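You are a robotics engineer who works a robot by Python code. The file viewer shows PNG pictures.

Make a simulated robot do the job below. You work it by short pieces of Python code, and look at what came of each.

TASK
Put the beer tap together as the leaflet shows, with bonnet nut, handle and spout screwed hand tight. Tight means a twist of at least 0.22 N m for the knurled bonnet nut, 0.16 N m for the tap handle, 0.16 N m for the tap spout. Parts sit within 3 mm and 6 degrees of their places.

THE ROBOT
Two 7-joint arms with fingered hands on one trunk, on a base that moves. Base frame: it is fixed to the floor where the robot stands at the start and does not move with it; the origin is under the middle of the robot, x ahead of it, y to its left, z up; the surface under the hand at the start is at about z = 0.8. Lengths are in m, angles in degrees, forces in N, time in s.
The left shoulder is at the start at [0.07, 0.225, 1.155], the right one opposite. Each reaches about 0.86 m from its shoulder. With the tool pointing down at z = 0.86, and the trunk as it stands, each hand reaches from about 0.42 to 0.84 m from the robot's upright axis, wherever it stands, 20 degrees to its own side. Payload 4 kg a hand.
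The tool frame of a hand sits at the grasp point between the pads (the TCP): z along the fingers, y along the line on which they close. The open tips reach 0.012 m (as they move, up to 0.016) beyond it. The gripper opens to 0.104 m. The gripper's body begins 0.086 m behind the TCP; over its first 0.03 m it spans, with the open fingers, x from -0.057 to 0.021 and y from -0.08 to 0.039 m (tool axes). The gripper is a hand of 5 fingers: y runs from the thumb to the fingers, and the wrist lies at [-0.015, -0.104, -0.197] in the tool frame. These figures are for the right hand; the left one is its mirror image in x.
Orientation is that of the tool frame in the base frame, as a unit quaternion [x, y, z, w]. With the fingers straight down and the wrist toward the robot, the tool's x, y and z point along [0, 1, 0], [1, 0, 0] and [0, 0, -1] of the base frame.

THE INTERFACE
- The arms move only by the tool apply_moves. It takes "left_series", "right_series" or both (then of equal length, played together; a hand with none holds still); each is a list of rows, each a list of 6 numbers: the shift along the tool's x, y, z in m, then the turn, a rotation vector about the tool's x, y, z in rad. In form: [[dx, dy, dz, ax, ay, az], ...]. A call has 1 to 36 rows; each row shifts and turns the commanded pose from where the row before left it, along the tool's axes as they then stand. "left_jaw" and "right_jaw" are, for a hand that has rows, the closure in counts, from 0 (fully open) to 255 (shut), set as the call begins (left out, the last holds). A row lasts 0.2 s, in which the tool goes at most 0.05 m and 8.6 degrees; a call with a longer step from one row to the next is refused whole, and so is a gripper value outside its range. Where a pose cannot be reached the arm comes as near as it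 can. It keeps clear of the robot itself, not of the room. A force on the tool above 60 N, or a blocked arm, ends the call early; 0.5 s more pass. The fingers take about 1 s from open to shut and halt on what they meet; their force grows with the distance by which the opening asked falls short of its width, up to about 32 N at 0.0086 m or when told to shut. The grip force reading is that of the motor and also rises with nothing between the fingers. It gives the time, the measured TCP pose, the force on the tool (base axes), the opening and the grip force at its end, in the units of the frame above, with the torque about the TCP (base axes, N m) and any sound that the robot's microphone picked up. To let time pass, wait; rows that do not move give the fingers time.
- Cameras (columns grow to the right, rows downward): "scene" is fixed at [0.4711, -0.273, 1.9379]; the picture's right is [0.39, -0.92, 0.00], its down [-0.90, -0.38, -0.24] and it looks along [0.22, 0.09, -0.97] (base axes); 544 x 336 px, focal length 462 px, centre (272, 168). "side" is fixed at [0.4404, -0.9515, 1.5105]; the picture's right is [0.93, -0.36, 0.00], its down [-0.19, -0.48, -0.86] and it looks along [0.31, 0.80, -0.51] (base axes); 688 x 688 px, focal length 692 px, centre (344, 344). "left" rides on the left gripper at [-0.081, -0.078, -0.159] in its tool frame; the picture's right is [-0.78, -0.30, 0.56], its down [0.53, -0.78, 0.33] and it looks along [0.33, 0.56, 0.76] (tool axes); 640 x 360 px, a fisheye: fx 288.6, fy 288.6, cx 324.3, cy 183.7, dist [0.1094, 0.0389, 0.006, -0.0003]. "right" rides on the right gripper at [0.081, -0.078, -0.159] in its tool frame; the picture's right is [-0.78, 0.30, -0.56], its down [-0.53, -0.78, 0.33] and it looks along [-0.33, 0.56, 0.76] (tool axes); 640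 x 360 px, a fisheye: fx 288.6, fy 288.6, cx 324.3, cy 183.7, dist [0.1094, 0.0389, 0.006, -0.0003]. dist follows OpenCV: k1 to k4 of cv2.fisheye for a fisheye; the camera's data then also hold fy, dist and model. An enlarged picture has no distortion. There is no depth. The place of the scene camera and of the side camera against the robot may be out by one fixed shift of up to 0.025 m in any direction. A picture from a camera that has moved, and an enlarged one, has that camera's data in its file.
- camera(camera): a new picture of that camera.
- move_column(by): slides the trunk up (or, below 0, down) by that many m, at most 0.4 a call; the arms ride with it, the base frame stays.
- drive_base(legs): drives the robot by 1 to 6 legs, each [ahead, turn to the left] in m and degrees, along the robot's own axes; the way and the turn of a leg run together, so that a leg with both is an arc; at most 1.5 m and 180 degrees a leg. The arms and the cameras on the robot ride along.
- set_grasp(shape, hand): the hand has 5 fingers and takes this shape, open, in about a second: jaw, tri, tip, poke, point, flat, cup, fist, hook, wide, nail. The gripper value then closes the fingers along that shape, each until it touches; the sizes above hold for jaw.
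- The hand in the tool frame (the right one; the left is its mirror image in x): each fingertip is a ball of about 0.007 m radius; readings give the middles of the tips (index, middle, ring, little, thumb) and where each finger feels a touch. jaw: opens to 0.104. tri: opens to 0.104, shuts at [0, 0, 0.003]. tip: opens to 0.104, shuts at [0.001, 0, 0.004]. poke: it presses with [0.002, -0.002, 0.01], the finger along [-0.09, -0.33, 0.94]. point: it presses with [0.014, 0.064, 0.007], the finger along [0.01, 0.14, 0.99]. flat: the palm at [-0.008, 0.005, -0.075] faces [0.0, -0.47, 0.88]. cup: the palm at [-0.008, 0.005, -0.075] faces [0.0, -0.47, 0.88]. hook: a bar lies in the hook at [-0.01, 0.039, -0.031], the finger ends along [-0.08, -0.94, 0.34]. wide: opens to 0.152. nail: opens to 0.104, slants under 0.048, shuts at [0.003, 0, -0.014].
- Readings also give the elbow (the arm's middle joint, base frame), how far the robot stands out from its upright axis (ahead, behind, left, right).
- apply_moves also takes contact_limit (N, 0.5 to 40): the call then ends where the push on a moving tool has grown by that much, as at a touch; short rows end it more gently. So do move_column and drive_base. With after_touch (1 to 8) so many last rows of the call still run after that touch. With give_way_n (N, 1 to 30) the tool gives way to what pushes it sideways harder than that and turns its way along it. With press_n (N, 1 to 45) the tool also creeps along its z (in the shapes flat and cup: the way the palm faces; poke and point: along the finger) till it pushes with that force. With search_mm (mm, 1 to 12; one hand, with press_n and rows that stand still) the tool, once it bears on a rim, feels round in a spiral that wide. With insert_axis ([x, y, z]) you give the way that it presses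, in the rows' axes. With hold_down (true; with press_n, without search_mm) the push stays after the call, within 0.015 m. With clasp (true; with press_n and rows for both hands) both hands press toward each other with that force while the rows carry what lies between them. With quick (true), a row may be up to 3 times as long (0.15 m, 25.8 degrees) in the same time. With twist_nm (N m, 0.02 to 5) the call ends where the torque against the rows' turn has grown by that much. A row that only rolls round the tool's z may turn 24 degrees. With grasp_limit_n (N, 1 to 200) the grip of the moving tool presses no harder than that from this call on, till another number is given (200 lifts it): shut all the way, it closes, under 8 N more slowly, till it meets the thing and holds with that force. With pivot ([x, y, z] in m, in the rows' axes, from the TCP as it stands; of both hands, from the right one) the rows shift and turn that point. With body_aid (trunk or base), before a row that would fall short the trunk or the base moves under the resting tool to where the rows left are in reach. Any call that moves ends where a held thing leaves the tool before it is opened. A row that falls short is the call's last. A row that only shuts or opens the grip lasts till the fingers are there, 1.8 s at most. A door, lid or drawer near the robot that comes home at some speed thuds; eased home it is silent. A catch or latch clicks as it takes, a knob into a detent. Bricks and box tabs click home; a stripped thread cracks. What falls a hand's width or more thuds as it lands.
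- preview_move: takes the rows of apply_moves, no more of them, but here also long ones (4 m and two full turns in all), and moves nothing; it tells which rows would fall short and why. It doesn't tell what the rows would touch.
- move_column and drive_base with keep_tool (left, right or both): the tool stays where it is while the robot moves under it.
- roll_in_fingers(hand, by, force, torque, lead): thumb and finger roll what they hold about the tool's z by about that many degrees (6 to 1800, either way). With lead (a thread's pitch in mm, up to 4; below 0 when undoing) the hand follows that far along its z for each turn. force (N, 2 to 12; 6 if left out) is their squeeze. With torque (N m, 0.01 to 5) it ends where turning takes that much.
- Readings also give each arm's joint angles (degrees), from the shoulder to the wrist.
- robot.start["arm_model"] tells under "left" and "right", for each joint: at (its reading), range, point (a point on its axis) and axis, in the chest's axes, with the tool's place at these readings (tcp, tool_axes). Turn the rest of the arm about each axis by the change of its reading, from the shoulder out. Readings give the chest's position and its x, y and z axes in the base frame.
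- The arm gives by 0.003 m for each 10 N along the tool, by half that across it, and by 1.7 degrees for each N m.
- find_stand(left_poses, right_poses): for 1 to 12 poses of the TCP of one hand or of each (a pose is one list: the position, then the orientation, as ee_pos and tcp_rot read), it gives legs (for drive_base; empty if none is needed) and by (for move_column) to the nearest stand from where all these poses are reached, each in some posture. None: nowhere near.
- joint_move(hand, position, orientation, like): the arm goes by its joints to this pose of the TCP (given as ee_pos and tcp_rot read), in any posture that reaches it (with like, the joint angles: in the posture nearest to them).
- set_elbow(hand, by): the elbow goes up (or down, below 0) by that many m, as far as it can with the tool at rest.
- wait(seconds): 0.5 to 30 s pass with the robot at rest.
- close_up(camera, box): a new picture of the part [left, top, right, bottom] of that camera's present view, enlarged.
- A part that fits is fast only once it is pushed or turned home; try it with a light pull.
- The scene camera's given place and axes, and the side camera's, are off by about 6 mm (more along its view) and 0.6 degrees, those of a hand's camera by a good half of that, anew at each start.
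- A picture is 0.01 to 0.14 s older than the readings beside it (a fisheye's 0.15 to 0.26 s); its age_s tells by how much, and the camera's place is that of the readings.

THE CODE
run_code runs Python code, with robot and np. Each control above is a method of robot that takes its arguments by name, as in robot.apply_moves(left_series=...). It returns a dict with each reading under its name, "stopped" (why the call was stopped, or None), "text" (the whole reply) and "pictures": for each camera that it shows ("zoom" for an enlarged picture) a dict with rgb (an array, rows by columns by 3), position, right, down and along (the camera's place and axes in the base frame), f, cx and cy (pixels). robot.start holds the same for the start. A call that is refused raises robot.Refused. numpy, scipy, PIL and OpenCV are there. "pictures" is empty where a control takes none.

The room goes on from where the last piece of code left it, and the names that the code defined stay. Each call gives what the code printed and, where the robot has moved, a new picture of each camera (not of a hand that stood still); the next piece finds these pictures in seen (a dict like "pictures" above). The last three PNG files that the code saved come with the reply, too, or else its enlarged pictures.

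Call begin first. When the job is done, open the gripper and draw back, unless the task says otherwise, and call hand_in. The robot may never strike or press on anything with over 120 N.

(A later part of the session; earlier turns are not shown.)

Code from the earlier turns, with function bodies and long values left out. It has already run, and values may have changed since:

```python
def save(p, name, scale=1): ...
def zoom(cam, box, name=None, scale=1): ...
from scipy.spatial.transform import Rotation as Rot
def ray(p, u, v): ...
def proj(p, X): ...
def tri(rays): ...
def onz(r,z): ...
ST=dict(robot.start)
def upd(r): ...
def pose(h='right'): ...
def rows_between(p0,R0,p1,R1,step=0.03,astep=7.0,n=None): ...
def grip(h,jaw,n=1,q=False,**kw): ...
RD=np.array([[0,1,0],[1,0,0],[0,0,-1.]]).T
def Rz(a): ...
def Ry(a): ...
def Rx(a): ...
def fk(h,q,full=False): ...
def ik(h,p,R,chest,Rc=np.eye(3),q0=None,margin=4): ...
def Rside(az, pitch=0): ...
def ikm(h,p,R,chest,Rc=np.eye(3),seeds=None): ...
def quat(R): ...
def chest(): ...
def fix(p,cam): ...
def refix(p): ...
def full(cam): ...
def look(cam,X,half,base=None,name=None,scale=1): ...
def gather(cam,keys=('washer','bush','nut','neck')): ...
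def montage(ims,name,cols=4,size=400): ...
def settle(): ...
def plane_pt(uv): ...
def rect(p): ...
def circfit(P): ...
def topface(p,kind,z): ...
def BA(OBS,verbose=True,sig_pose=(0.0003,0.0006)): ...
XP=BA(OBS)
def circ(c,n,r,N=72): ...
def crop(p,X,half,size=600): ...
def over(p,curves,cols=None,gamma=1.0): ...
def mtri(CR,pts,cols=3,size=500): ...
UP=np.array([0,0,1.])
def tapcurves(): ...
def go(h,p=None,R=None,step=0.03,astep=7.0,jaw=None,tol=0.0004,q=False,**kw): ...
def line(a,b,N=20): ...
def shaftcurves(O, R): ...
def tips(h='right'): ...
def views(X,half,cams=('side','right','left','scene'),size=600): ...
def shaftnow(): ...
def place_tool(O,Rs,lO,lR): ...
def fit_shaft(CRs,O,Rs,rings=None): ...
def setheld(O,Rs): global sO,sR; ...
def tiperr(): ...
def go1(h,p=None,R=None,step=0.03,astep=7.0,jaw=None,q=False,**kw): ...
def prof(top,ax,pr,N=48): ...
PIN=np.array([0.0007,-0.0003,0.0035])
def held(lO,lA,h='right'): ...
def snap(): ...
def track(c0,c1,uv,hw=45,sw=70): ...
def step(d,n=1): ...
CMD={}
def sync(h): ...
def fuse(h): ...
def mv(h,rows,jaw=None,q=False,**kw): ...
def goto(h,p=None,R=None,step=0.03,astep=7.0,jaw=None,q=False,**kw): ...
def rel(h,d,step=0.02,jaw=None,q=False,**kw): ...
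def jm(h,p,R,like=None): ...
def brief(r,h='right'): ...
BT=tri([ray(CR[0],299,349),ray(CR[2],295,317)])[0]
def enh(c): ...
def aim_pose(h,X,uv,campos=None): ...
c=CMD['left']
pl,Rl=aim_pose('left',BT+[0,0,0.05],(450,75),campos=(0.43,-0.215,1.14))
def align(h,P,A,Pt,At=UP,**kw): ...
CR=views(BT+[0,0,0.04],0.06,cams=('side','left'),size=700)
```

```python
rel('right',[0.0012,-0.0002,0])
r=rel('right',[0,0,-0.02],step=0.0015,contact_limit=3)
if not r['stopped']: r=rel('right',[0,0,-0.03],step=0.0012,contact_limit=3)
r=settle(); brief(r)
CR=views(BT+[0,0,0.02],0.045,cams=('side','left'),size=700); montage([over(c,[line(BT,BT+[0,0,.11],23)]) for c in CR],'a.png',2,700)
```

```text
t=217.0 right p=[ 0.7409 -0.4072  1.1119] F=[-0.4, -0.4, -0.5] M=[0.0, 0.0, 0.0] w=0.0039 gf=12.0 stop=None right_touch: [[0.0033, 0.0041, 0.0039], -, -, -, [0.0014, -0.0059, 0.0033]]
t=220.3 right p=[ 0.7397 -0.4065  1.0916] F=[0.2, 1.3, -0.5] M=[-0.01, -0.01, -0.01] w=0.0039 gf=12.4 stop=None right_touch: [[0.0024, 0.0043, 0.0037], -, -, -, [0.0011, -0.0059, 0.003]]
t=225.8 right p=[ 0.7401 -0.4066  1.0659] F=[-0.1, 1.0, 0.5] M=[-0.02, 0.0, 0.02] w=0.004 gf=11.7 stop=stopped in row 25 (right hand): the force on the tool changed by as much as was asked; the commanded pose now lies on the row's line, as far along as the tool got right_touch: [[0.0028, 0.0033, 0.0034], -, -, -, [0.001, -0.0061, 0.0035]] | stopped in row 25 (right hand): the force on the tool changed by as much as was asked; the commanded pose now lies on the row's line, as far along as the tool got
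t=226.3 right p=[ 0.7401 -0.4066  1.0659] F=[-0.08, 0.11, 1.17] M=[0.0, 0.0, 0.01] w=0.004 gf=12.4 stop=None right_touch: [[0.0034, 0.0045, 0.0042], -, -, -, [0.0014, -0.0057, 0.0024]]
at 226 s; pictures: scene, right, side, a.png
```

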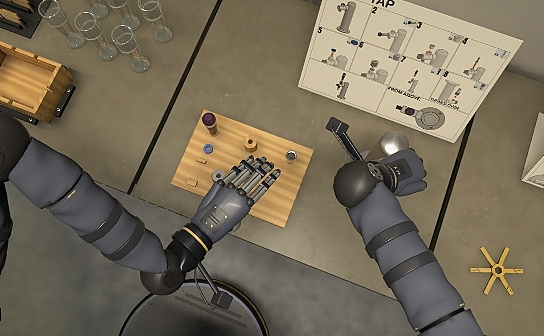

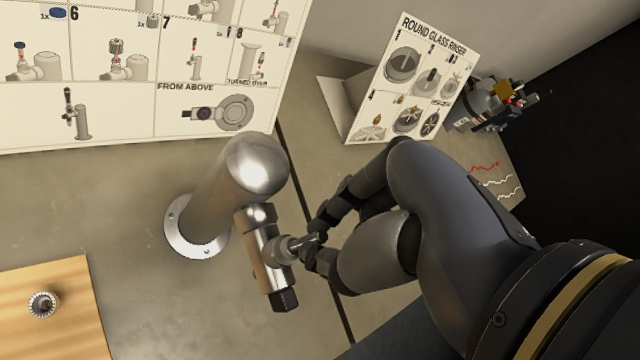

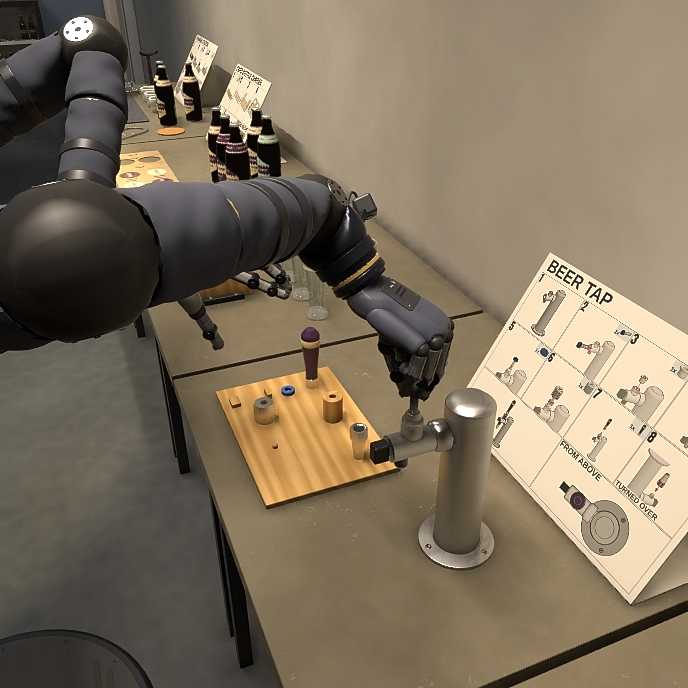

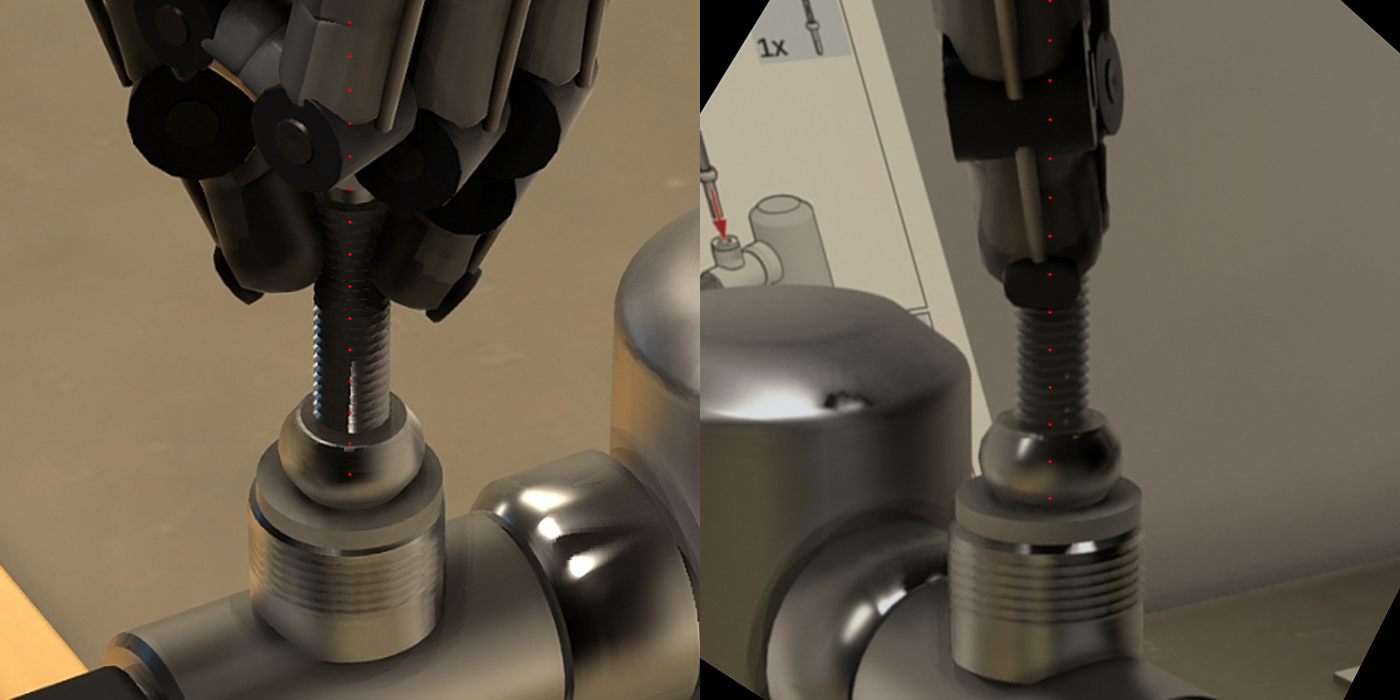

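```python
r=rel('right',[0,0,-0.002],step=0.0005,contact_limit=4)
r=grip('right',200,n=3)
r=rel('right',[0,0,0.06],step=0.008); settle()
CR=views(BT+[0,0,0.02],0.045,cams=('side','left','right'),size=600); montage([over(c,[line(BT,BT+[0,0,.11],23)]) for c in CR],'a.png',3,600)
LOOKP=(CMD['left'][0].copy(),CMD['left'][1].copy())
go1('left',(0.60,0.0,1.16),Rz(-25)@RD); go1('left',(0.64,0.16,1.2),Rz(-20)@RD)
```

```text
t=227.5 right p=[ 0.7402 -0.4068  1.0656] F=[0.1, 0.6, 4.3] M=[0.04, 0.02, 0.02] w=0.004 gf=12.2 stop=None right_touch: [[0.0034, 0.0028, 0.004], -, -, -, [0.0008, -0.0057, 0.0029]]
t=230.2 right p=[ 0.7406 -0.407   1.0656] F=[0.02, 0.06, 0.21] M=[-0.01, -0.01, 0.0] w=0.0243 gf=0.1 stop=None 
t=232.2 right p=[ 0.739  -0.408   1.1212] F=[0.6, -0.6, 0.2] M=[0.02, 0.0, -0.01] w=0.0243 gf=0.0 stop=None 
left p [ 0.6009 -0.0011  1.1598] err [ 0.9 -1.1 -0.2] F [-0.21, -0.03, -0.17] q [143.3, 42.7, -125.5, 120.0, -82.2, 49.2, -132.2] None []
left p [0.6415 0.1625 1.1992] err [ 1.5  2.5 -0.8] F [-0.17, 0.24, 0.39] q [140.4, 62.8, -120.0, 106.3, -77.4, 64.4, -159.7] None []
at 237 s; pictures: scene, right, left, side, a.png
```

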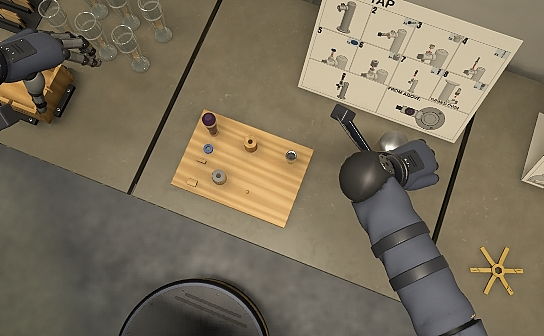

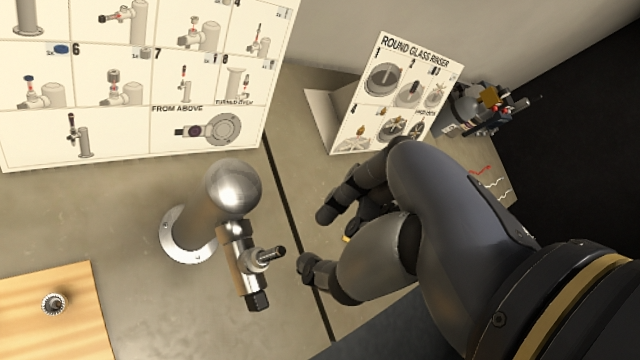

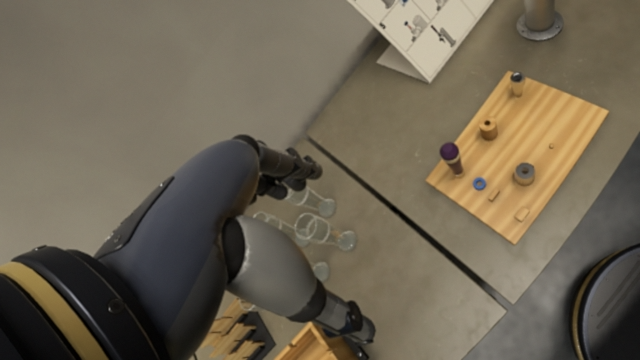

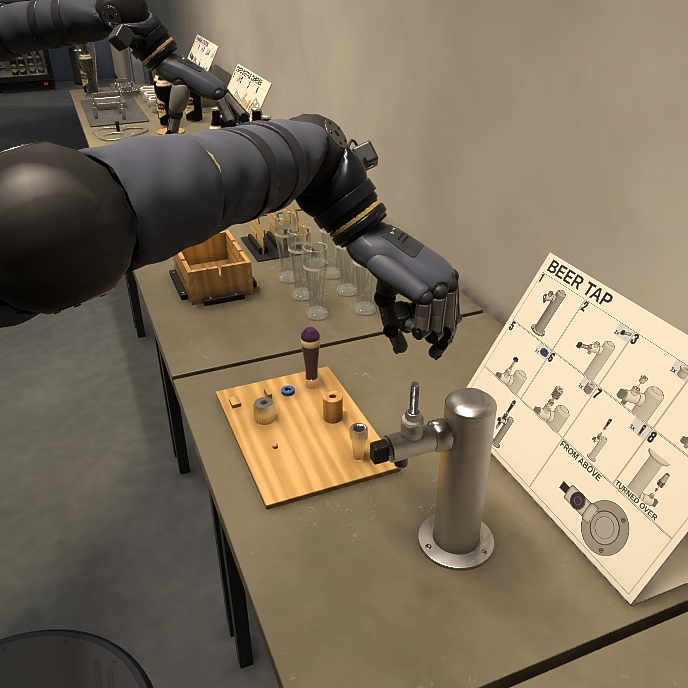

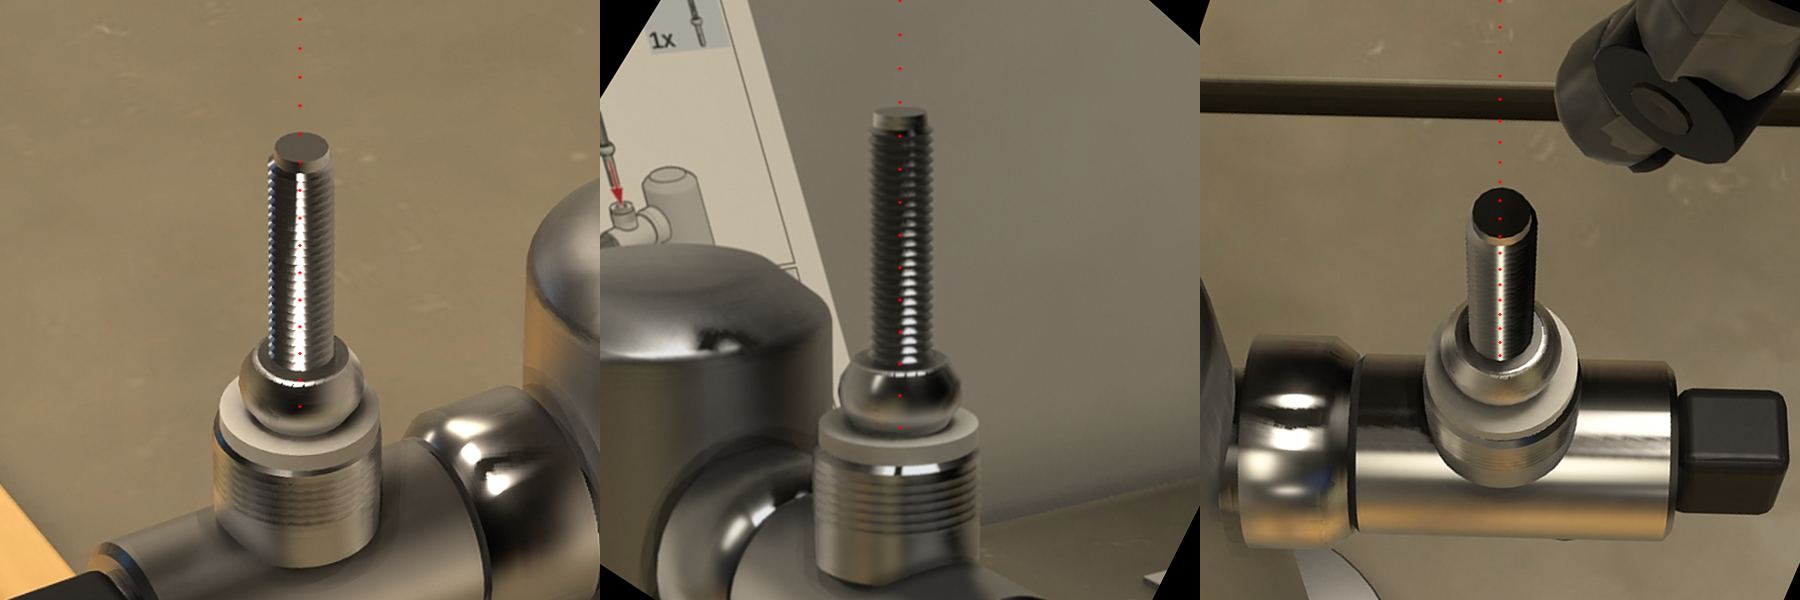

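```python
STOP=BT+[0,0,0.0475]
WASH=XP['washer']+[-0.0002,-0.0003,0]
RW=Ry(-35)@Rz(90)@RD
go1('right',(0.68,-0.28,1.13),Rz(20)@RD,astep=6)
go1('right',(0.66,-0.10,1.03),Ry(-20)@Rz(80)@RD,astep=6)
PG=WASH+[0,0,0.001]-RW@PIN
go1('right',PG+[-0.035,0,0.06],RW,jaw=172)
go1('right',PG+[-0.008,0,0.018],RW,step=0.01,contact_limit=3)
CR=views(WASH+[0.01,0,0.04],0.08,cams=('side','left','right','scene'),size=650); montage(CR,'a.png',2,650)
```

```text
right p [ 0.6809 -0.2831  1.1297] err [ 0.9 -3.1 -0.3] F [0.1, 0.64, -0.09] q [122.8, 48.6, -111.1, 108.8, 86.0, -59.0, 44.9] None []
right p [ 0.6622 -0.1001  1.0294] err [ 2.2 -0.1 -0.6] F [0.38, 0.05, -0.08] q [107.1, 28.7, -111.3, 105.8, 79.9, -32.5, 1.5] None []
right p [ 0.6687 -0.0082  0.8855] err [-0.1  0.6  3.3] F [-0.46, -0.28, -0.58] q [84.5, 12.5, -111.3, 93.9, 34.8, -33.2, 16.0] None []
right p [ 0.697  -0.007   0.8409] err [1.2 1.8 0.7] F [-0.05, 0.02, -0.12] q [79.5, 9.5, -113.5, 82.9, 33.2, -26.1, 14.1] None []
at 249 s; pictures: scene, right, side, a.png
```

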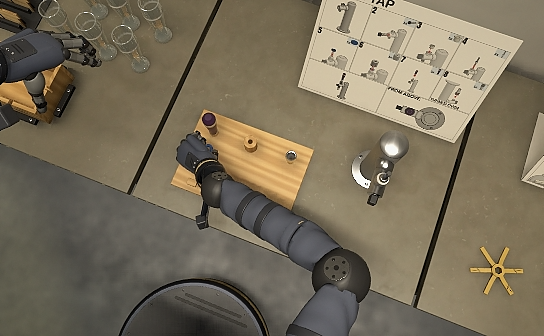

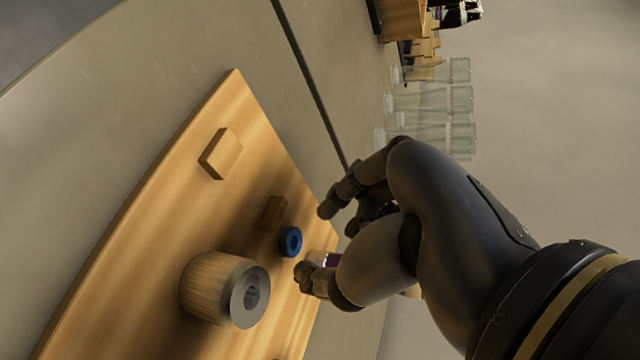

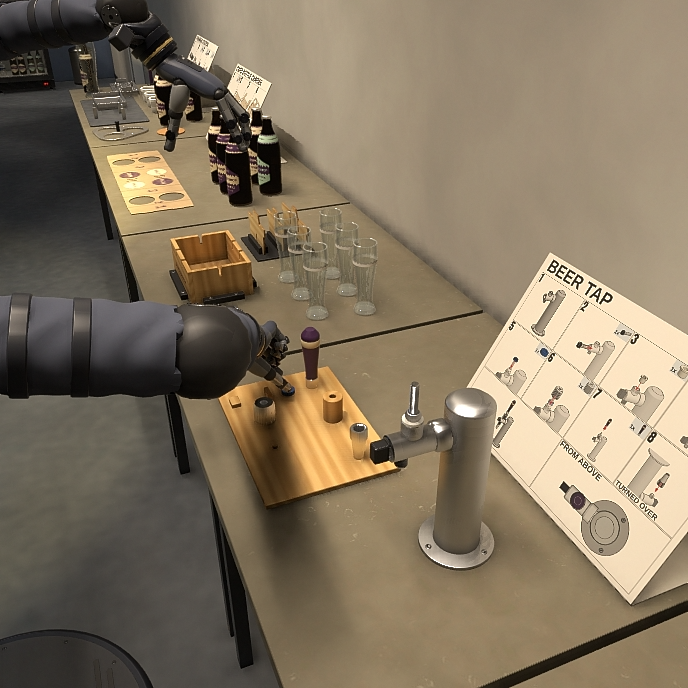

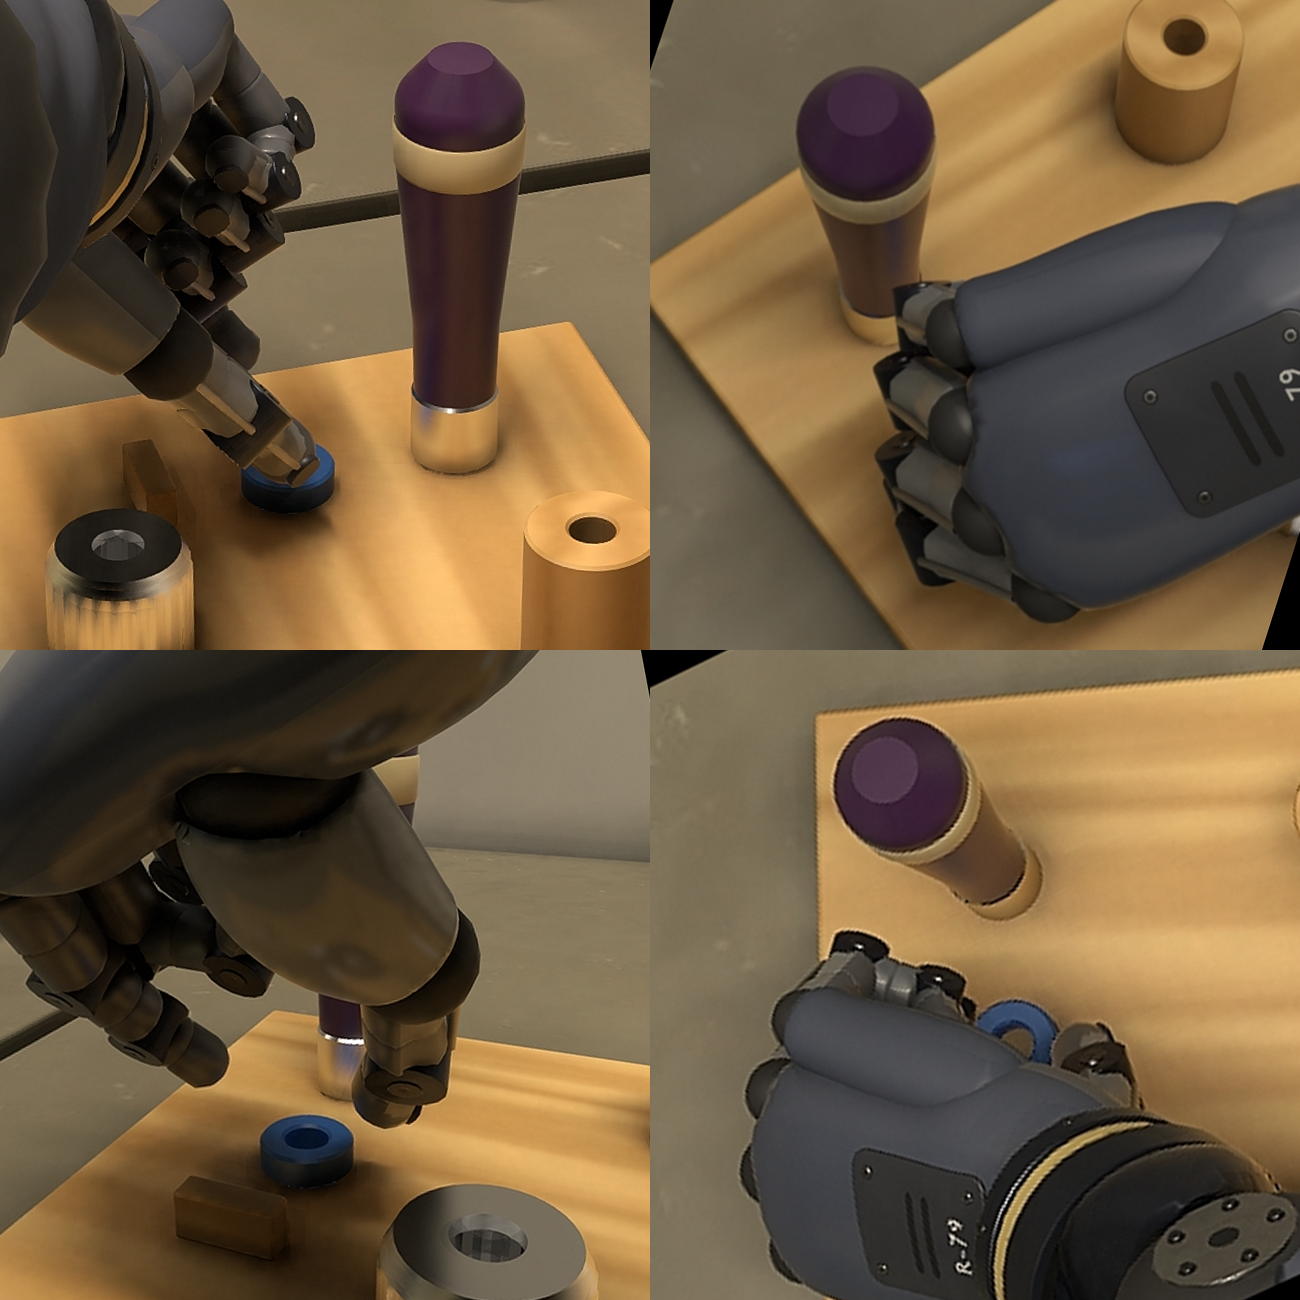

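```python
HT=mtri(CR,[(461,58),(864,109),(884,770)],2,650)
NUT=mtri(CR,[(118,545),(489,1232)],2,650)
go1('right',PG+[0,0,0.007],RW,step=0.005,contact_limit=3)
r=rel('right',[0,0,-0.011],step=0.001,contact_limit=1.5); r=settle(); brief(r)
print(tips()[[0,4]]-WASH)
PW=[(0,.0105),(0,.0055),(.006,.011)]
CR=views(WASH,0.035,cams=('side','right','scene'),size=600); montage([over(c,[prof(WASH,UP,PW),tips()[[0,4]]],gamma=.7) for c in CR],'a.png',3,600)
```

```text
[ 0.7505 -0.0033  0.9241] [0.84 1.15 0.59]
[ 0.6487 -0.0653  0.8436] [0.27 0.27]
right p [ 0.7045 -0.0078  0.8297] err [0.7 1.  0.5] F [0.04, -0.06, -0.09] q [78.5, 8.6, -114.1, 79.7, 33.5, -24.0, 13.2] None []
t=252.8 right p=[ 0.705  -0.0079  0.8222] F=[-0.7, 0.2, 1.3] M=[-0.01, -0.01, 0.01] w=0.0345 gf=0.1 stop=stopped in row 10 (right hand): the force on the tool changed by as much as was asked; the commanded pose now lies on the row's line, as far along as the tool got right_touch: [-, -, -, -, [0.0029, -0.0285, 0.0119]] | stopped in row 10 (right hand): the force on the tool changed by as much as was asked; the commanded pose now lies on the row's line, as far along as the tool got
t=253.3 right p=[ 0.7051 -0.0078  0.8223] F=[-0.19, 0.03, 0.23] M=[-0.04, 0.01, -0.01] w=0.0345 gf=0.1 stop=None right_touch: [-, -, -, -, [0.0032, -0.0276, 0.0123]]
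[[ 0.0027  0.0254  0.0002]
 [ 0.0014 -0.0233  0.0024]]
at 253 s; pictures: scene, right, side, a.png
```

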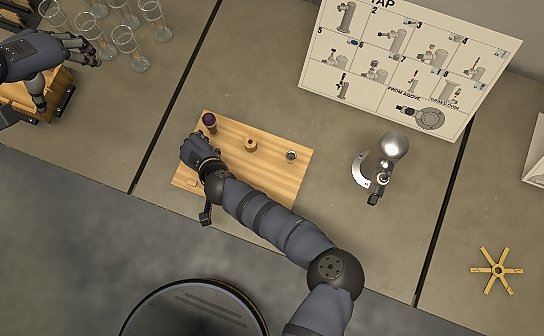

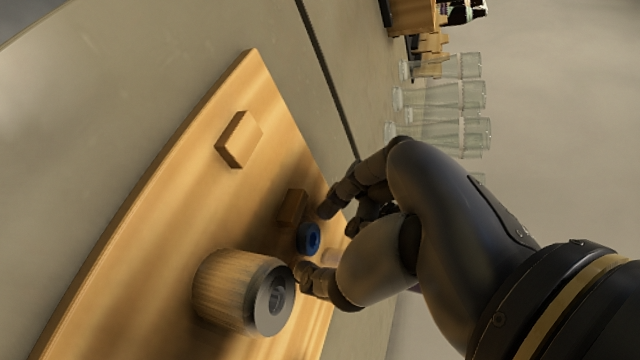

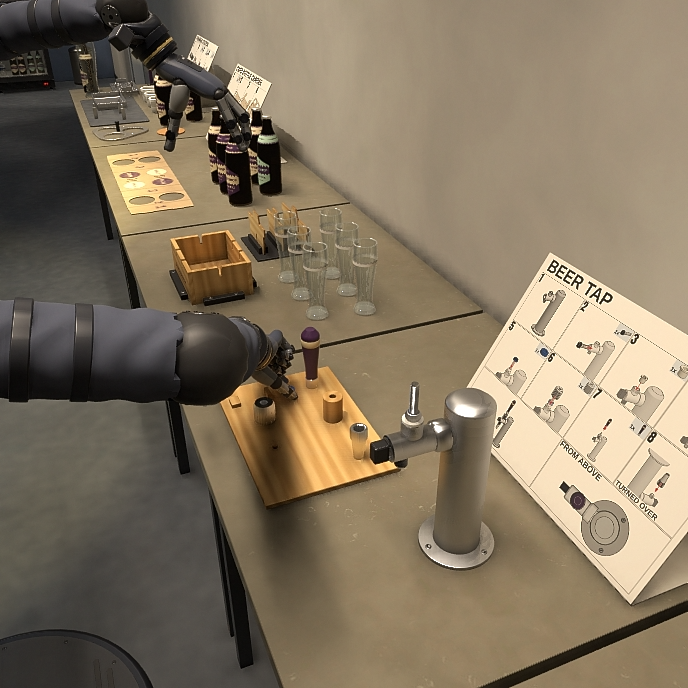

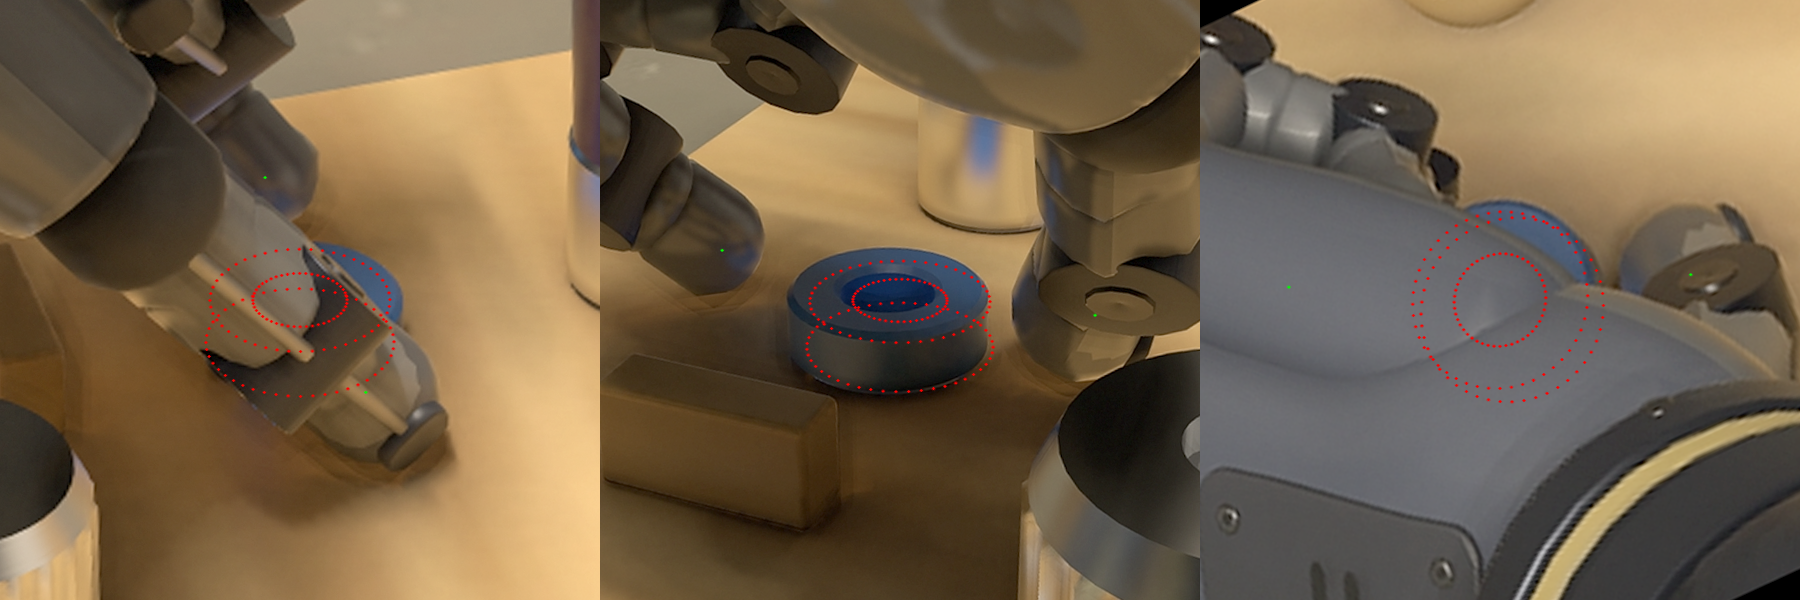

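```python
WASH=WASH+[0.0002,0.0003,0.0008]
rel('right',[-0.0012,0,0.0015],q=True); rel('right',[-0.0011,-0.0003,-0.0015]); r=settle(); brief(r)
print(tips()[[0,4]]-WASH)
r=grip('right',255,n=3,grasp_limit_n=5); print(ST['right_fingertips'])
PW=[(0,.011),(0,.006),(.007,.012)]
CR1=views(WASH,0.035,cams=('side','right'),size=600)
r=rel('right',[-0.003,0,0.02],step=0.004); settle()
O=WASH+[-0.003,0,0.02]
CR=views(O,0.035,cams=('side','right'),size=600); montage([over(c,[prof(WASH,UP,PW)],gamma=.7) for c in CR1]+[over(c,[prof(O,UP,PW)],gamma=.7) for c in CR],'a.png',2,600)
```

```text
t=254.6 right p=[ 0.7009 -0.0076  0.8204] F=[0.6, 0.1, 0.5] M=[-0.02, 0.0, 0.01] w=0.0356 gf=0.0 stop=None right_touch: [-, -, -, -, [0.0037, -0.0287, 0.0127]]
t=255.1 right p=[ 0.7006 -0.0074  0.8205] F=[-0.26, 0.13, 1.33] M=[-0.05, 0.01, -0.03] w=0.0345 gf=0.1 stop=None right_touch: [-, -, -, -, [0.0032, -0.0282, 0.0119]]
[[-0.002   0.0255 -0.0024]
 [-0.003  -0.024  -0.0012]]
t=256.4 right p=[ 0.7009 -0.0075  0.8204] F=[-0.01, 0.26, 1.49] M=[0.04, 0.0, 0.0] w=0.021 gf=3.1 stop=None right_touch: [[0.0018, 0.0125, 0.006], -, -, -, [0.0013, -0.0114, 0.0047]]
[[-0.0004, 0.0165, 0.0041], [-0.0089, -0.004, -0.0486], [-0.0244, -0.0068, -0.0578], [-0.036, -0.0084, -0.0637], [0.0001, -0.0174, 0.0027]]
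t=257.8 right p=[ 0.7013 -0.0084  0.8303] F=[-0.2, -0.1, 0.9] M=[0.01, 0.0, 0.02] w=0.0092 gf=0.0 stop=stopped in row 5 (right hand): the held thing left the tool; the commanded pose is now the measured one stopped in row 5 (right hand): the held thing left the tool; the commanded pose is now the measured one
at 258 s; pictures: scene, right, side, a.png
```

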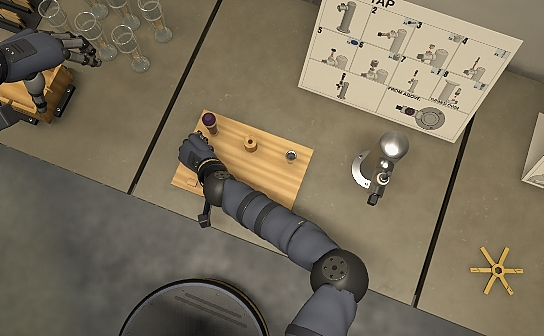

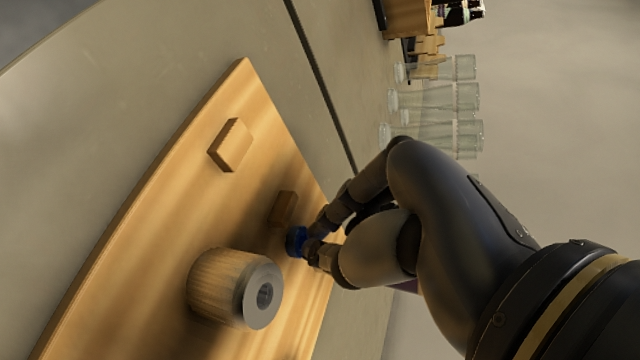

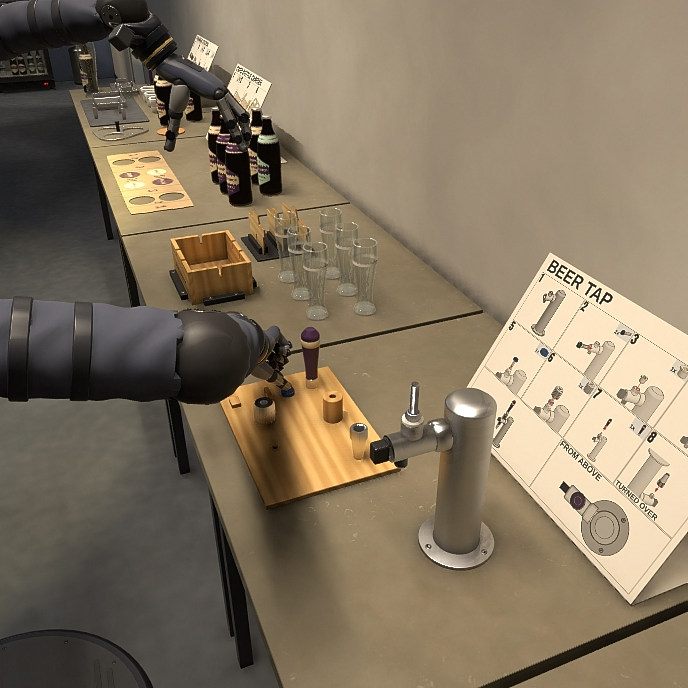

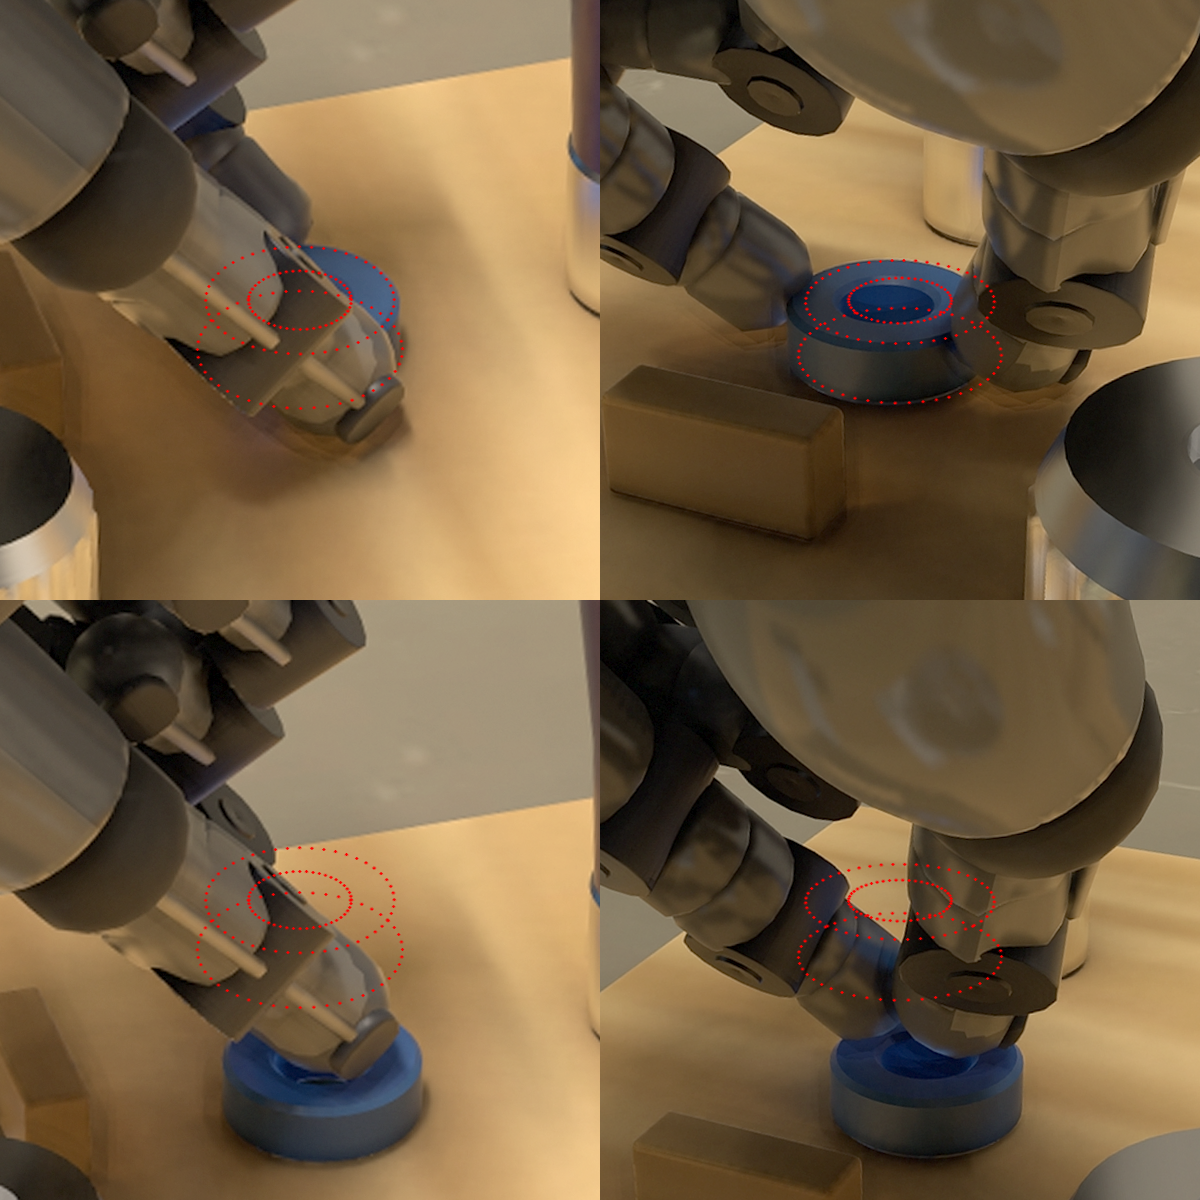

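```python
rel('right',[-0.005,0,0.015],step=0.005,q=True); grip('right',200,n=2,q=True); settle()
CR=views(WASH,0.035,cams=('side','right'),size=600); montage([over(c,[prof(WASH,UP,PW)],gamma=.7) for c in CR],'a.png',2,600)
print(ST['right_fingertips'])
```

```text
[[-0.0001, 0.0173, 0.0042], [-0.0094, -0.0028, -0.0464], [-0.0245, -0.0073, -0.0549], [-0.036, -0.0083, -0.0619], [-0.0001, -0.0193, 0.0029]]
at 261 s; pictures: scene, right, side, a.png
```

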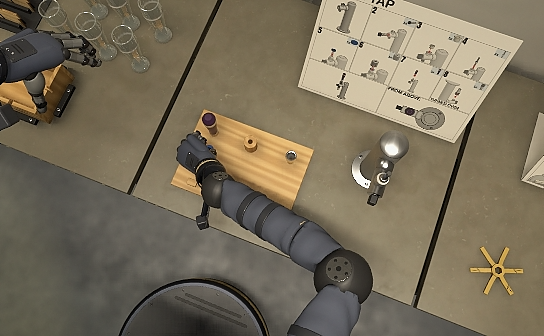

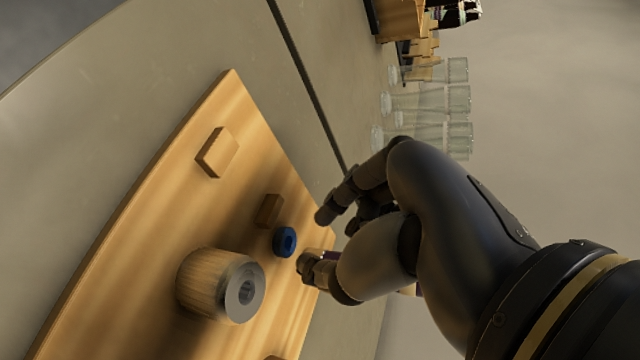

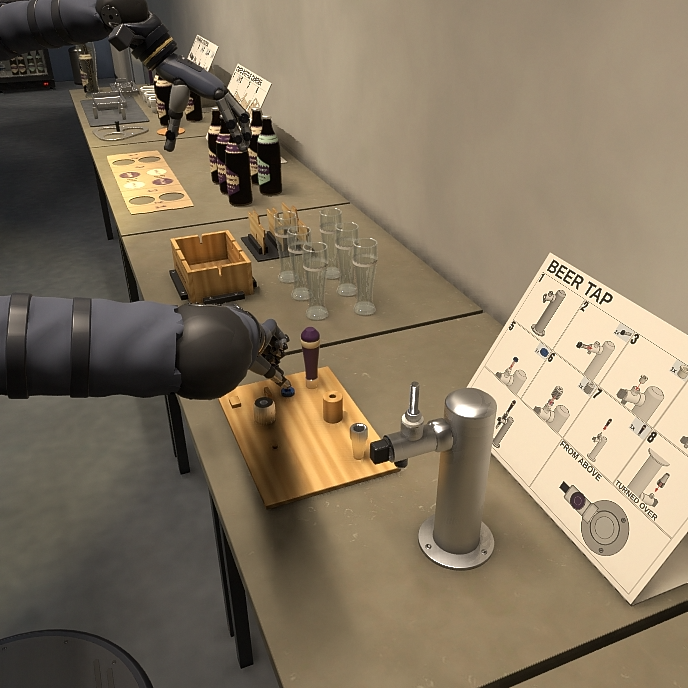

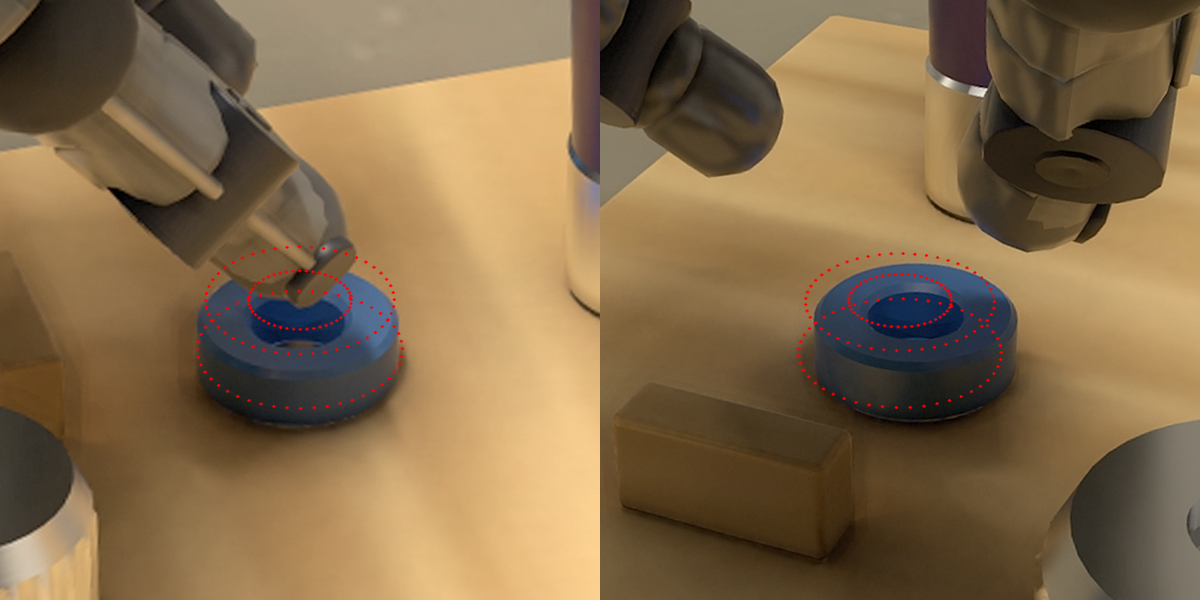

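```python
WASH=mtri(CR,[(298,318),(916,311)],2,600)
RW2=Rx(-8)@Ry(-30)@Rz(90)@RD
IDX=np.array([0.0002,0.0175,0.004])
go1('right',WASH+[0,0,0.016]-RW2@IDX,RW2,step=0.008,astep=3)
r=rel('right',[0,0,-0.016],step=0.001,contact_limit=2); r=settle(); brief(r); print(tips()[[0,4]]-WASH)
dn=(RW2.T@[0,0,-1.]).tolist()
r=rel('right',[0,-0.04,0],step=0.004,press_n=2,insert_axis=dn); r=settle(); print(tips()[[0,4]])
CR=views(WASH+[0,-0.04,0],0.05,cams=('side','right'),size=600); montage([over(c,[prof(WASH+[0,-.04,0],UP,PW)],gamma=.7) for c in CR],'a.png',2,600)
```

```text
[ 0.7046 -0.0113  0.8182] [0.15 0.15]
right p [ 0.7028 -0.0286  0.8407] err [ 0.1 -0.5  0.5] F [0.01, 0.2, 0.05] q [87.2, 5.6, -120.9, 79.4, 57.2, -26.0, 1.0] None []
t=267.0 right p=[ 0.7015 -0.0295  0.8295] F=[-0.1, -0.4, 1.1] M=[0.07, 0.0, -0.01] w=0.0235 gf=0.0 stop=stopped in row 17 (right hand): the force on the tool changed by as much as was asked; the commanded pose now lies on the row's line, as far along as the tool got right_touch: [[0.0011, 0.021, 0.0086], -, -, -, -] | stopped in row 17 (right hand): the force on the tool changed by as much as was asked; the commanded pose now lies on the row's line, as far along as the tool got
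t=267.6 right p=[ 0.7015 -0.0294  0.8296] F=[0.04, -0.74, 1.69] M=[0.04, 0.01, 0.01] w=0.0223 gf=0.0 stop=None right_touch: [[-0.0002, 0.0217, 0.0084], -, -, -, -]
[[-0.0008 -0.0015  0.0054]
 [-0.0016 -0.0376  0.0116]]
t=270.2 right p=[ 0.7026 -0.0682  0.827 ] F=[-0.6, 0.6, 1.5] M=[0.05, 0.0, 0.01] w=0.0219 gf=0.1 stop=None right_touch: [[0.0005, 0.0178, 0.0099], -, -, -, -]
[[ 0.7043 -0.0507  0.8214]
 [ 0.7045 -0.0876  0.8277]]
at 271 s; pictures: scene, right, side, a.png
```

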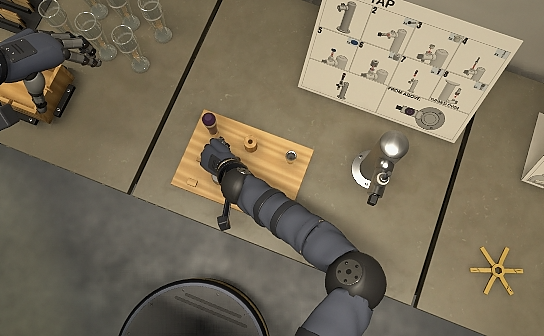

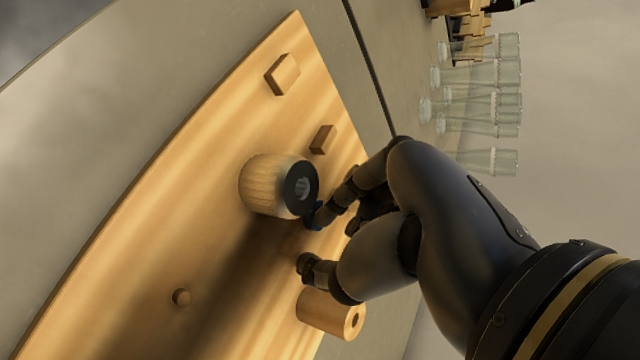

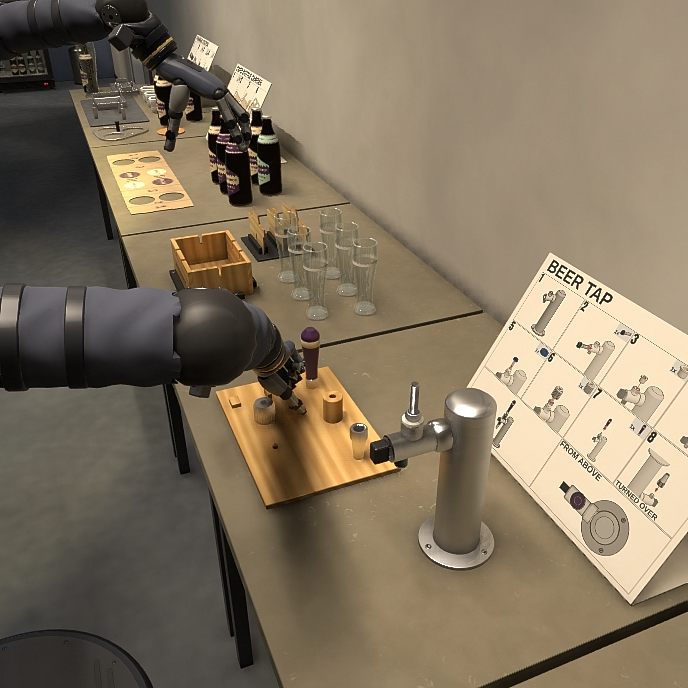

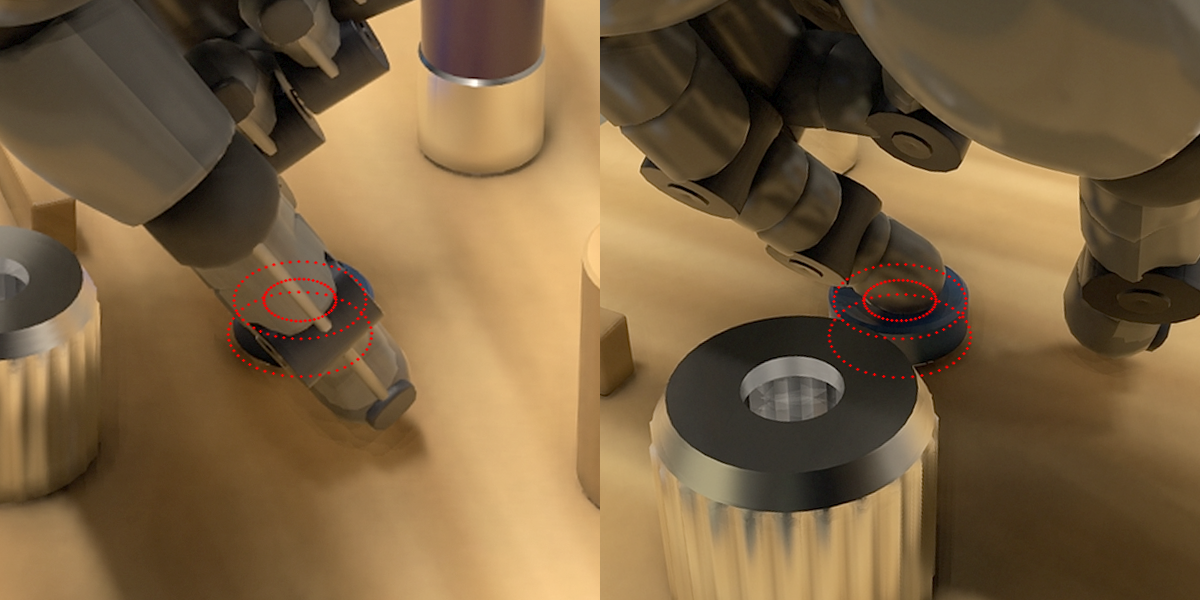

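```python
r=rel('right',[0,-0.075,0],step=0.005,press_n=2,insert_axis=dn)
r=rel('right',[-0.018,-0.045,0],step=0.005,press_n=2,insert_axis=dn); r=settle(); W1=tips()[0].copy(); W1[2]=0.8185; print(W1)
rel('right',[0,0,0.015],step=0.004,q=True); rel('right',[-0.01,0,0.10],step=0.02,q=True)
RN=Rz(30)@RD
go1('right',W1+[0,0,0.10],RN)
r=upd(robot.set_grasp(shape='nail',hand='right')); grip('right',170,n=2); print(ST['right_fingertips'])
CR=views(W1,0.035,cams=('side','right','left','scene'),size=600); montage([over(c,[prof(W1,UP,PW)],gamma=.7) for c in CR],'a.png',2,600)
```

```text
t=274.2 right p=[ 0.7012 -0.1433  0.828 ] F=[-0.3, 0.6, 2.3] M=[0.06, 0.01, 0.01] w=0.023 gf=0.1 stop=None right_touch: [[-0.0003, 0.0186, 0.0074], -, -, -, -]
t=276.6 right p=[ 0.6839 -0.1885  0.8281] F=[-0.1, 0.0, 1.0] M=[0.03, -0.01, -0.03] w=0.0223 gf=0.0 stop=None right_touch: [[0.0006, 0.0184, 0.008], -, -, -, -]
[ 0.6861 -0.1704  0.8185]
right p [ 0.687  -0.1703  0.9179] err [ 0.9  0.1 -0.6] F [-0.39, 0.19, 0.09] q [87.4, 33.8, -104.4, 102.2, 53.9, -49.4, 55.2] None []
t=285.7 right p=[ 0.687  -0.1704  0.918 ] F=[0.02, 0.11, -0.3] M=[0.01, 0.0, 0.0] w=0.0347 gf=0.1 stop=None 
[[0.0019, 0.0237, -0.0142], [-0.0086, -0.004, -0.0466], [-0.0259, -0.007, -0.0563], [-0.036, -0.0083, -0.0619], [0.0014, -0.0248, -0.0151]]
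at 286 s; pictures: scene, right, side, a.png
```

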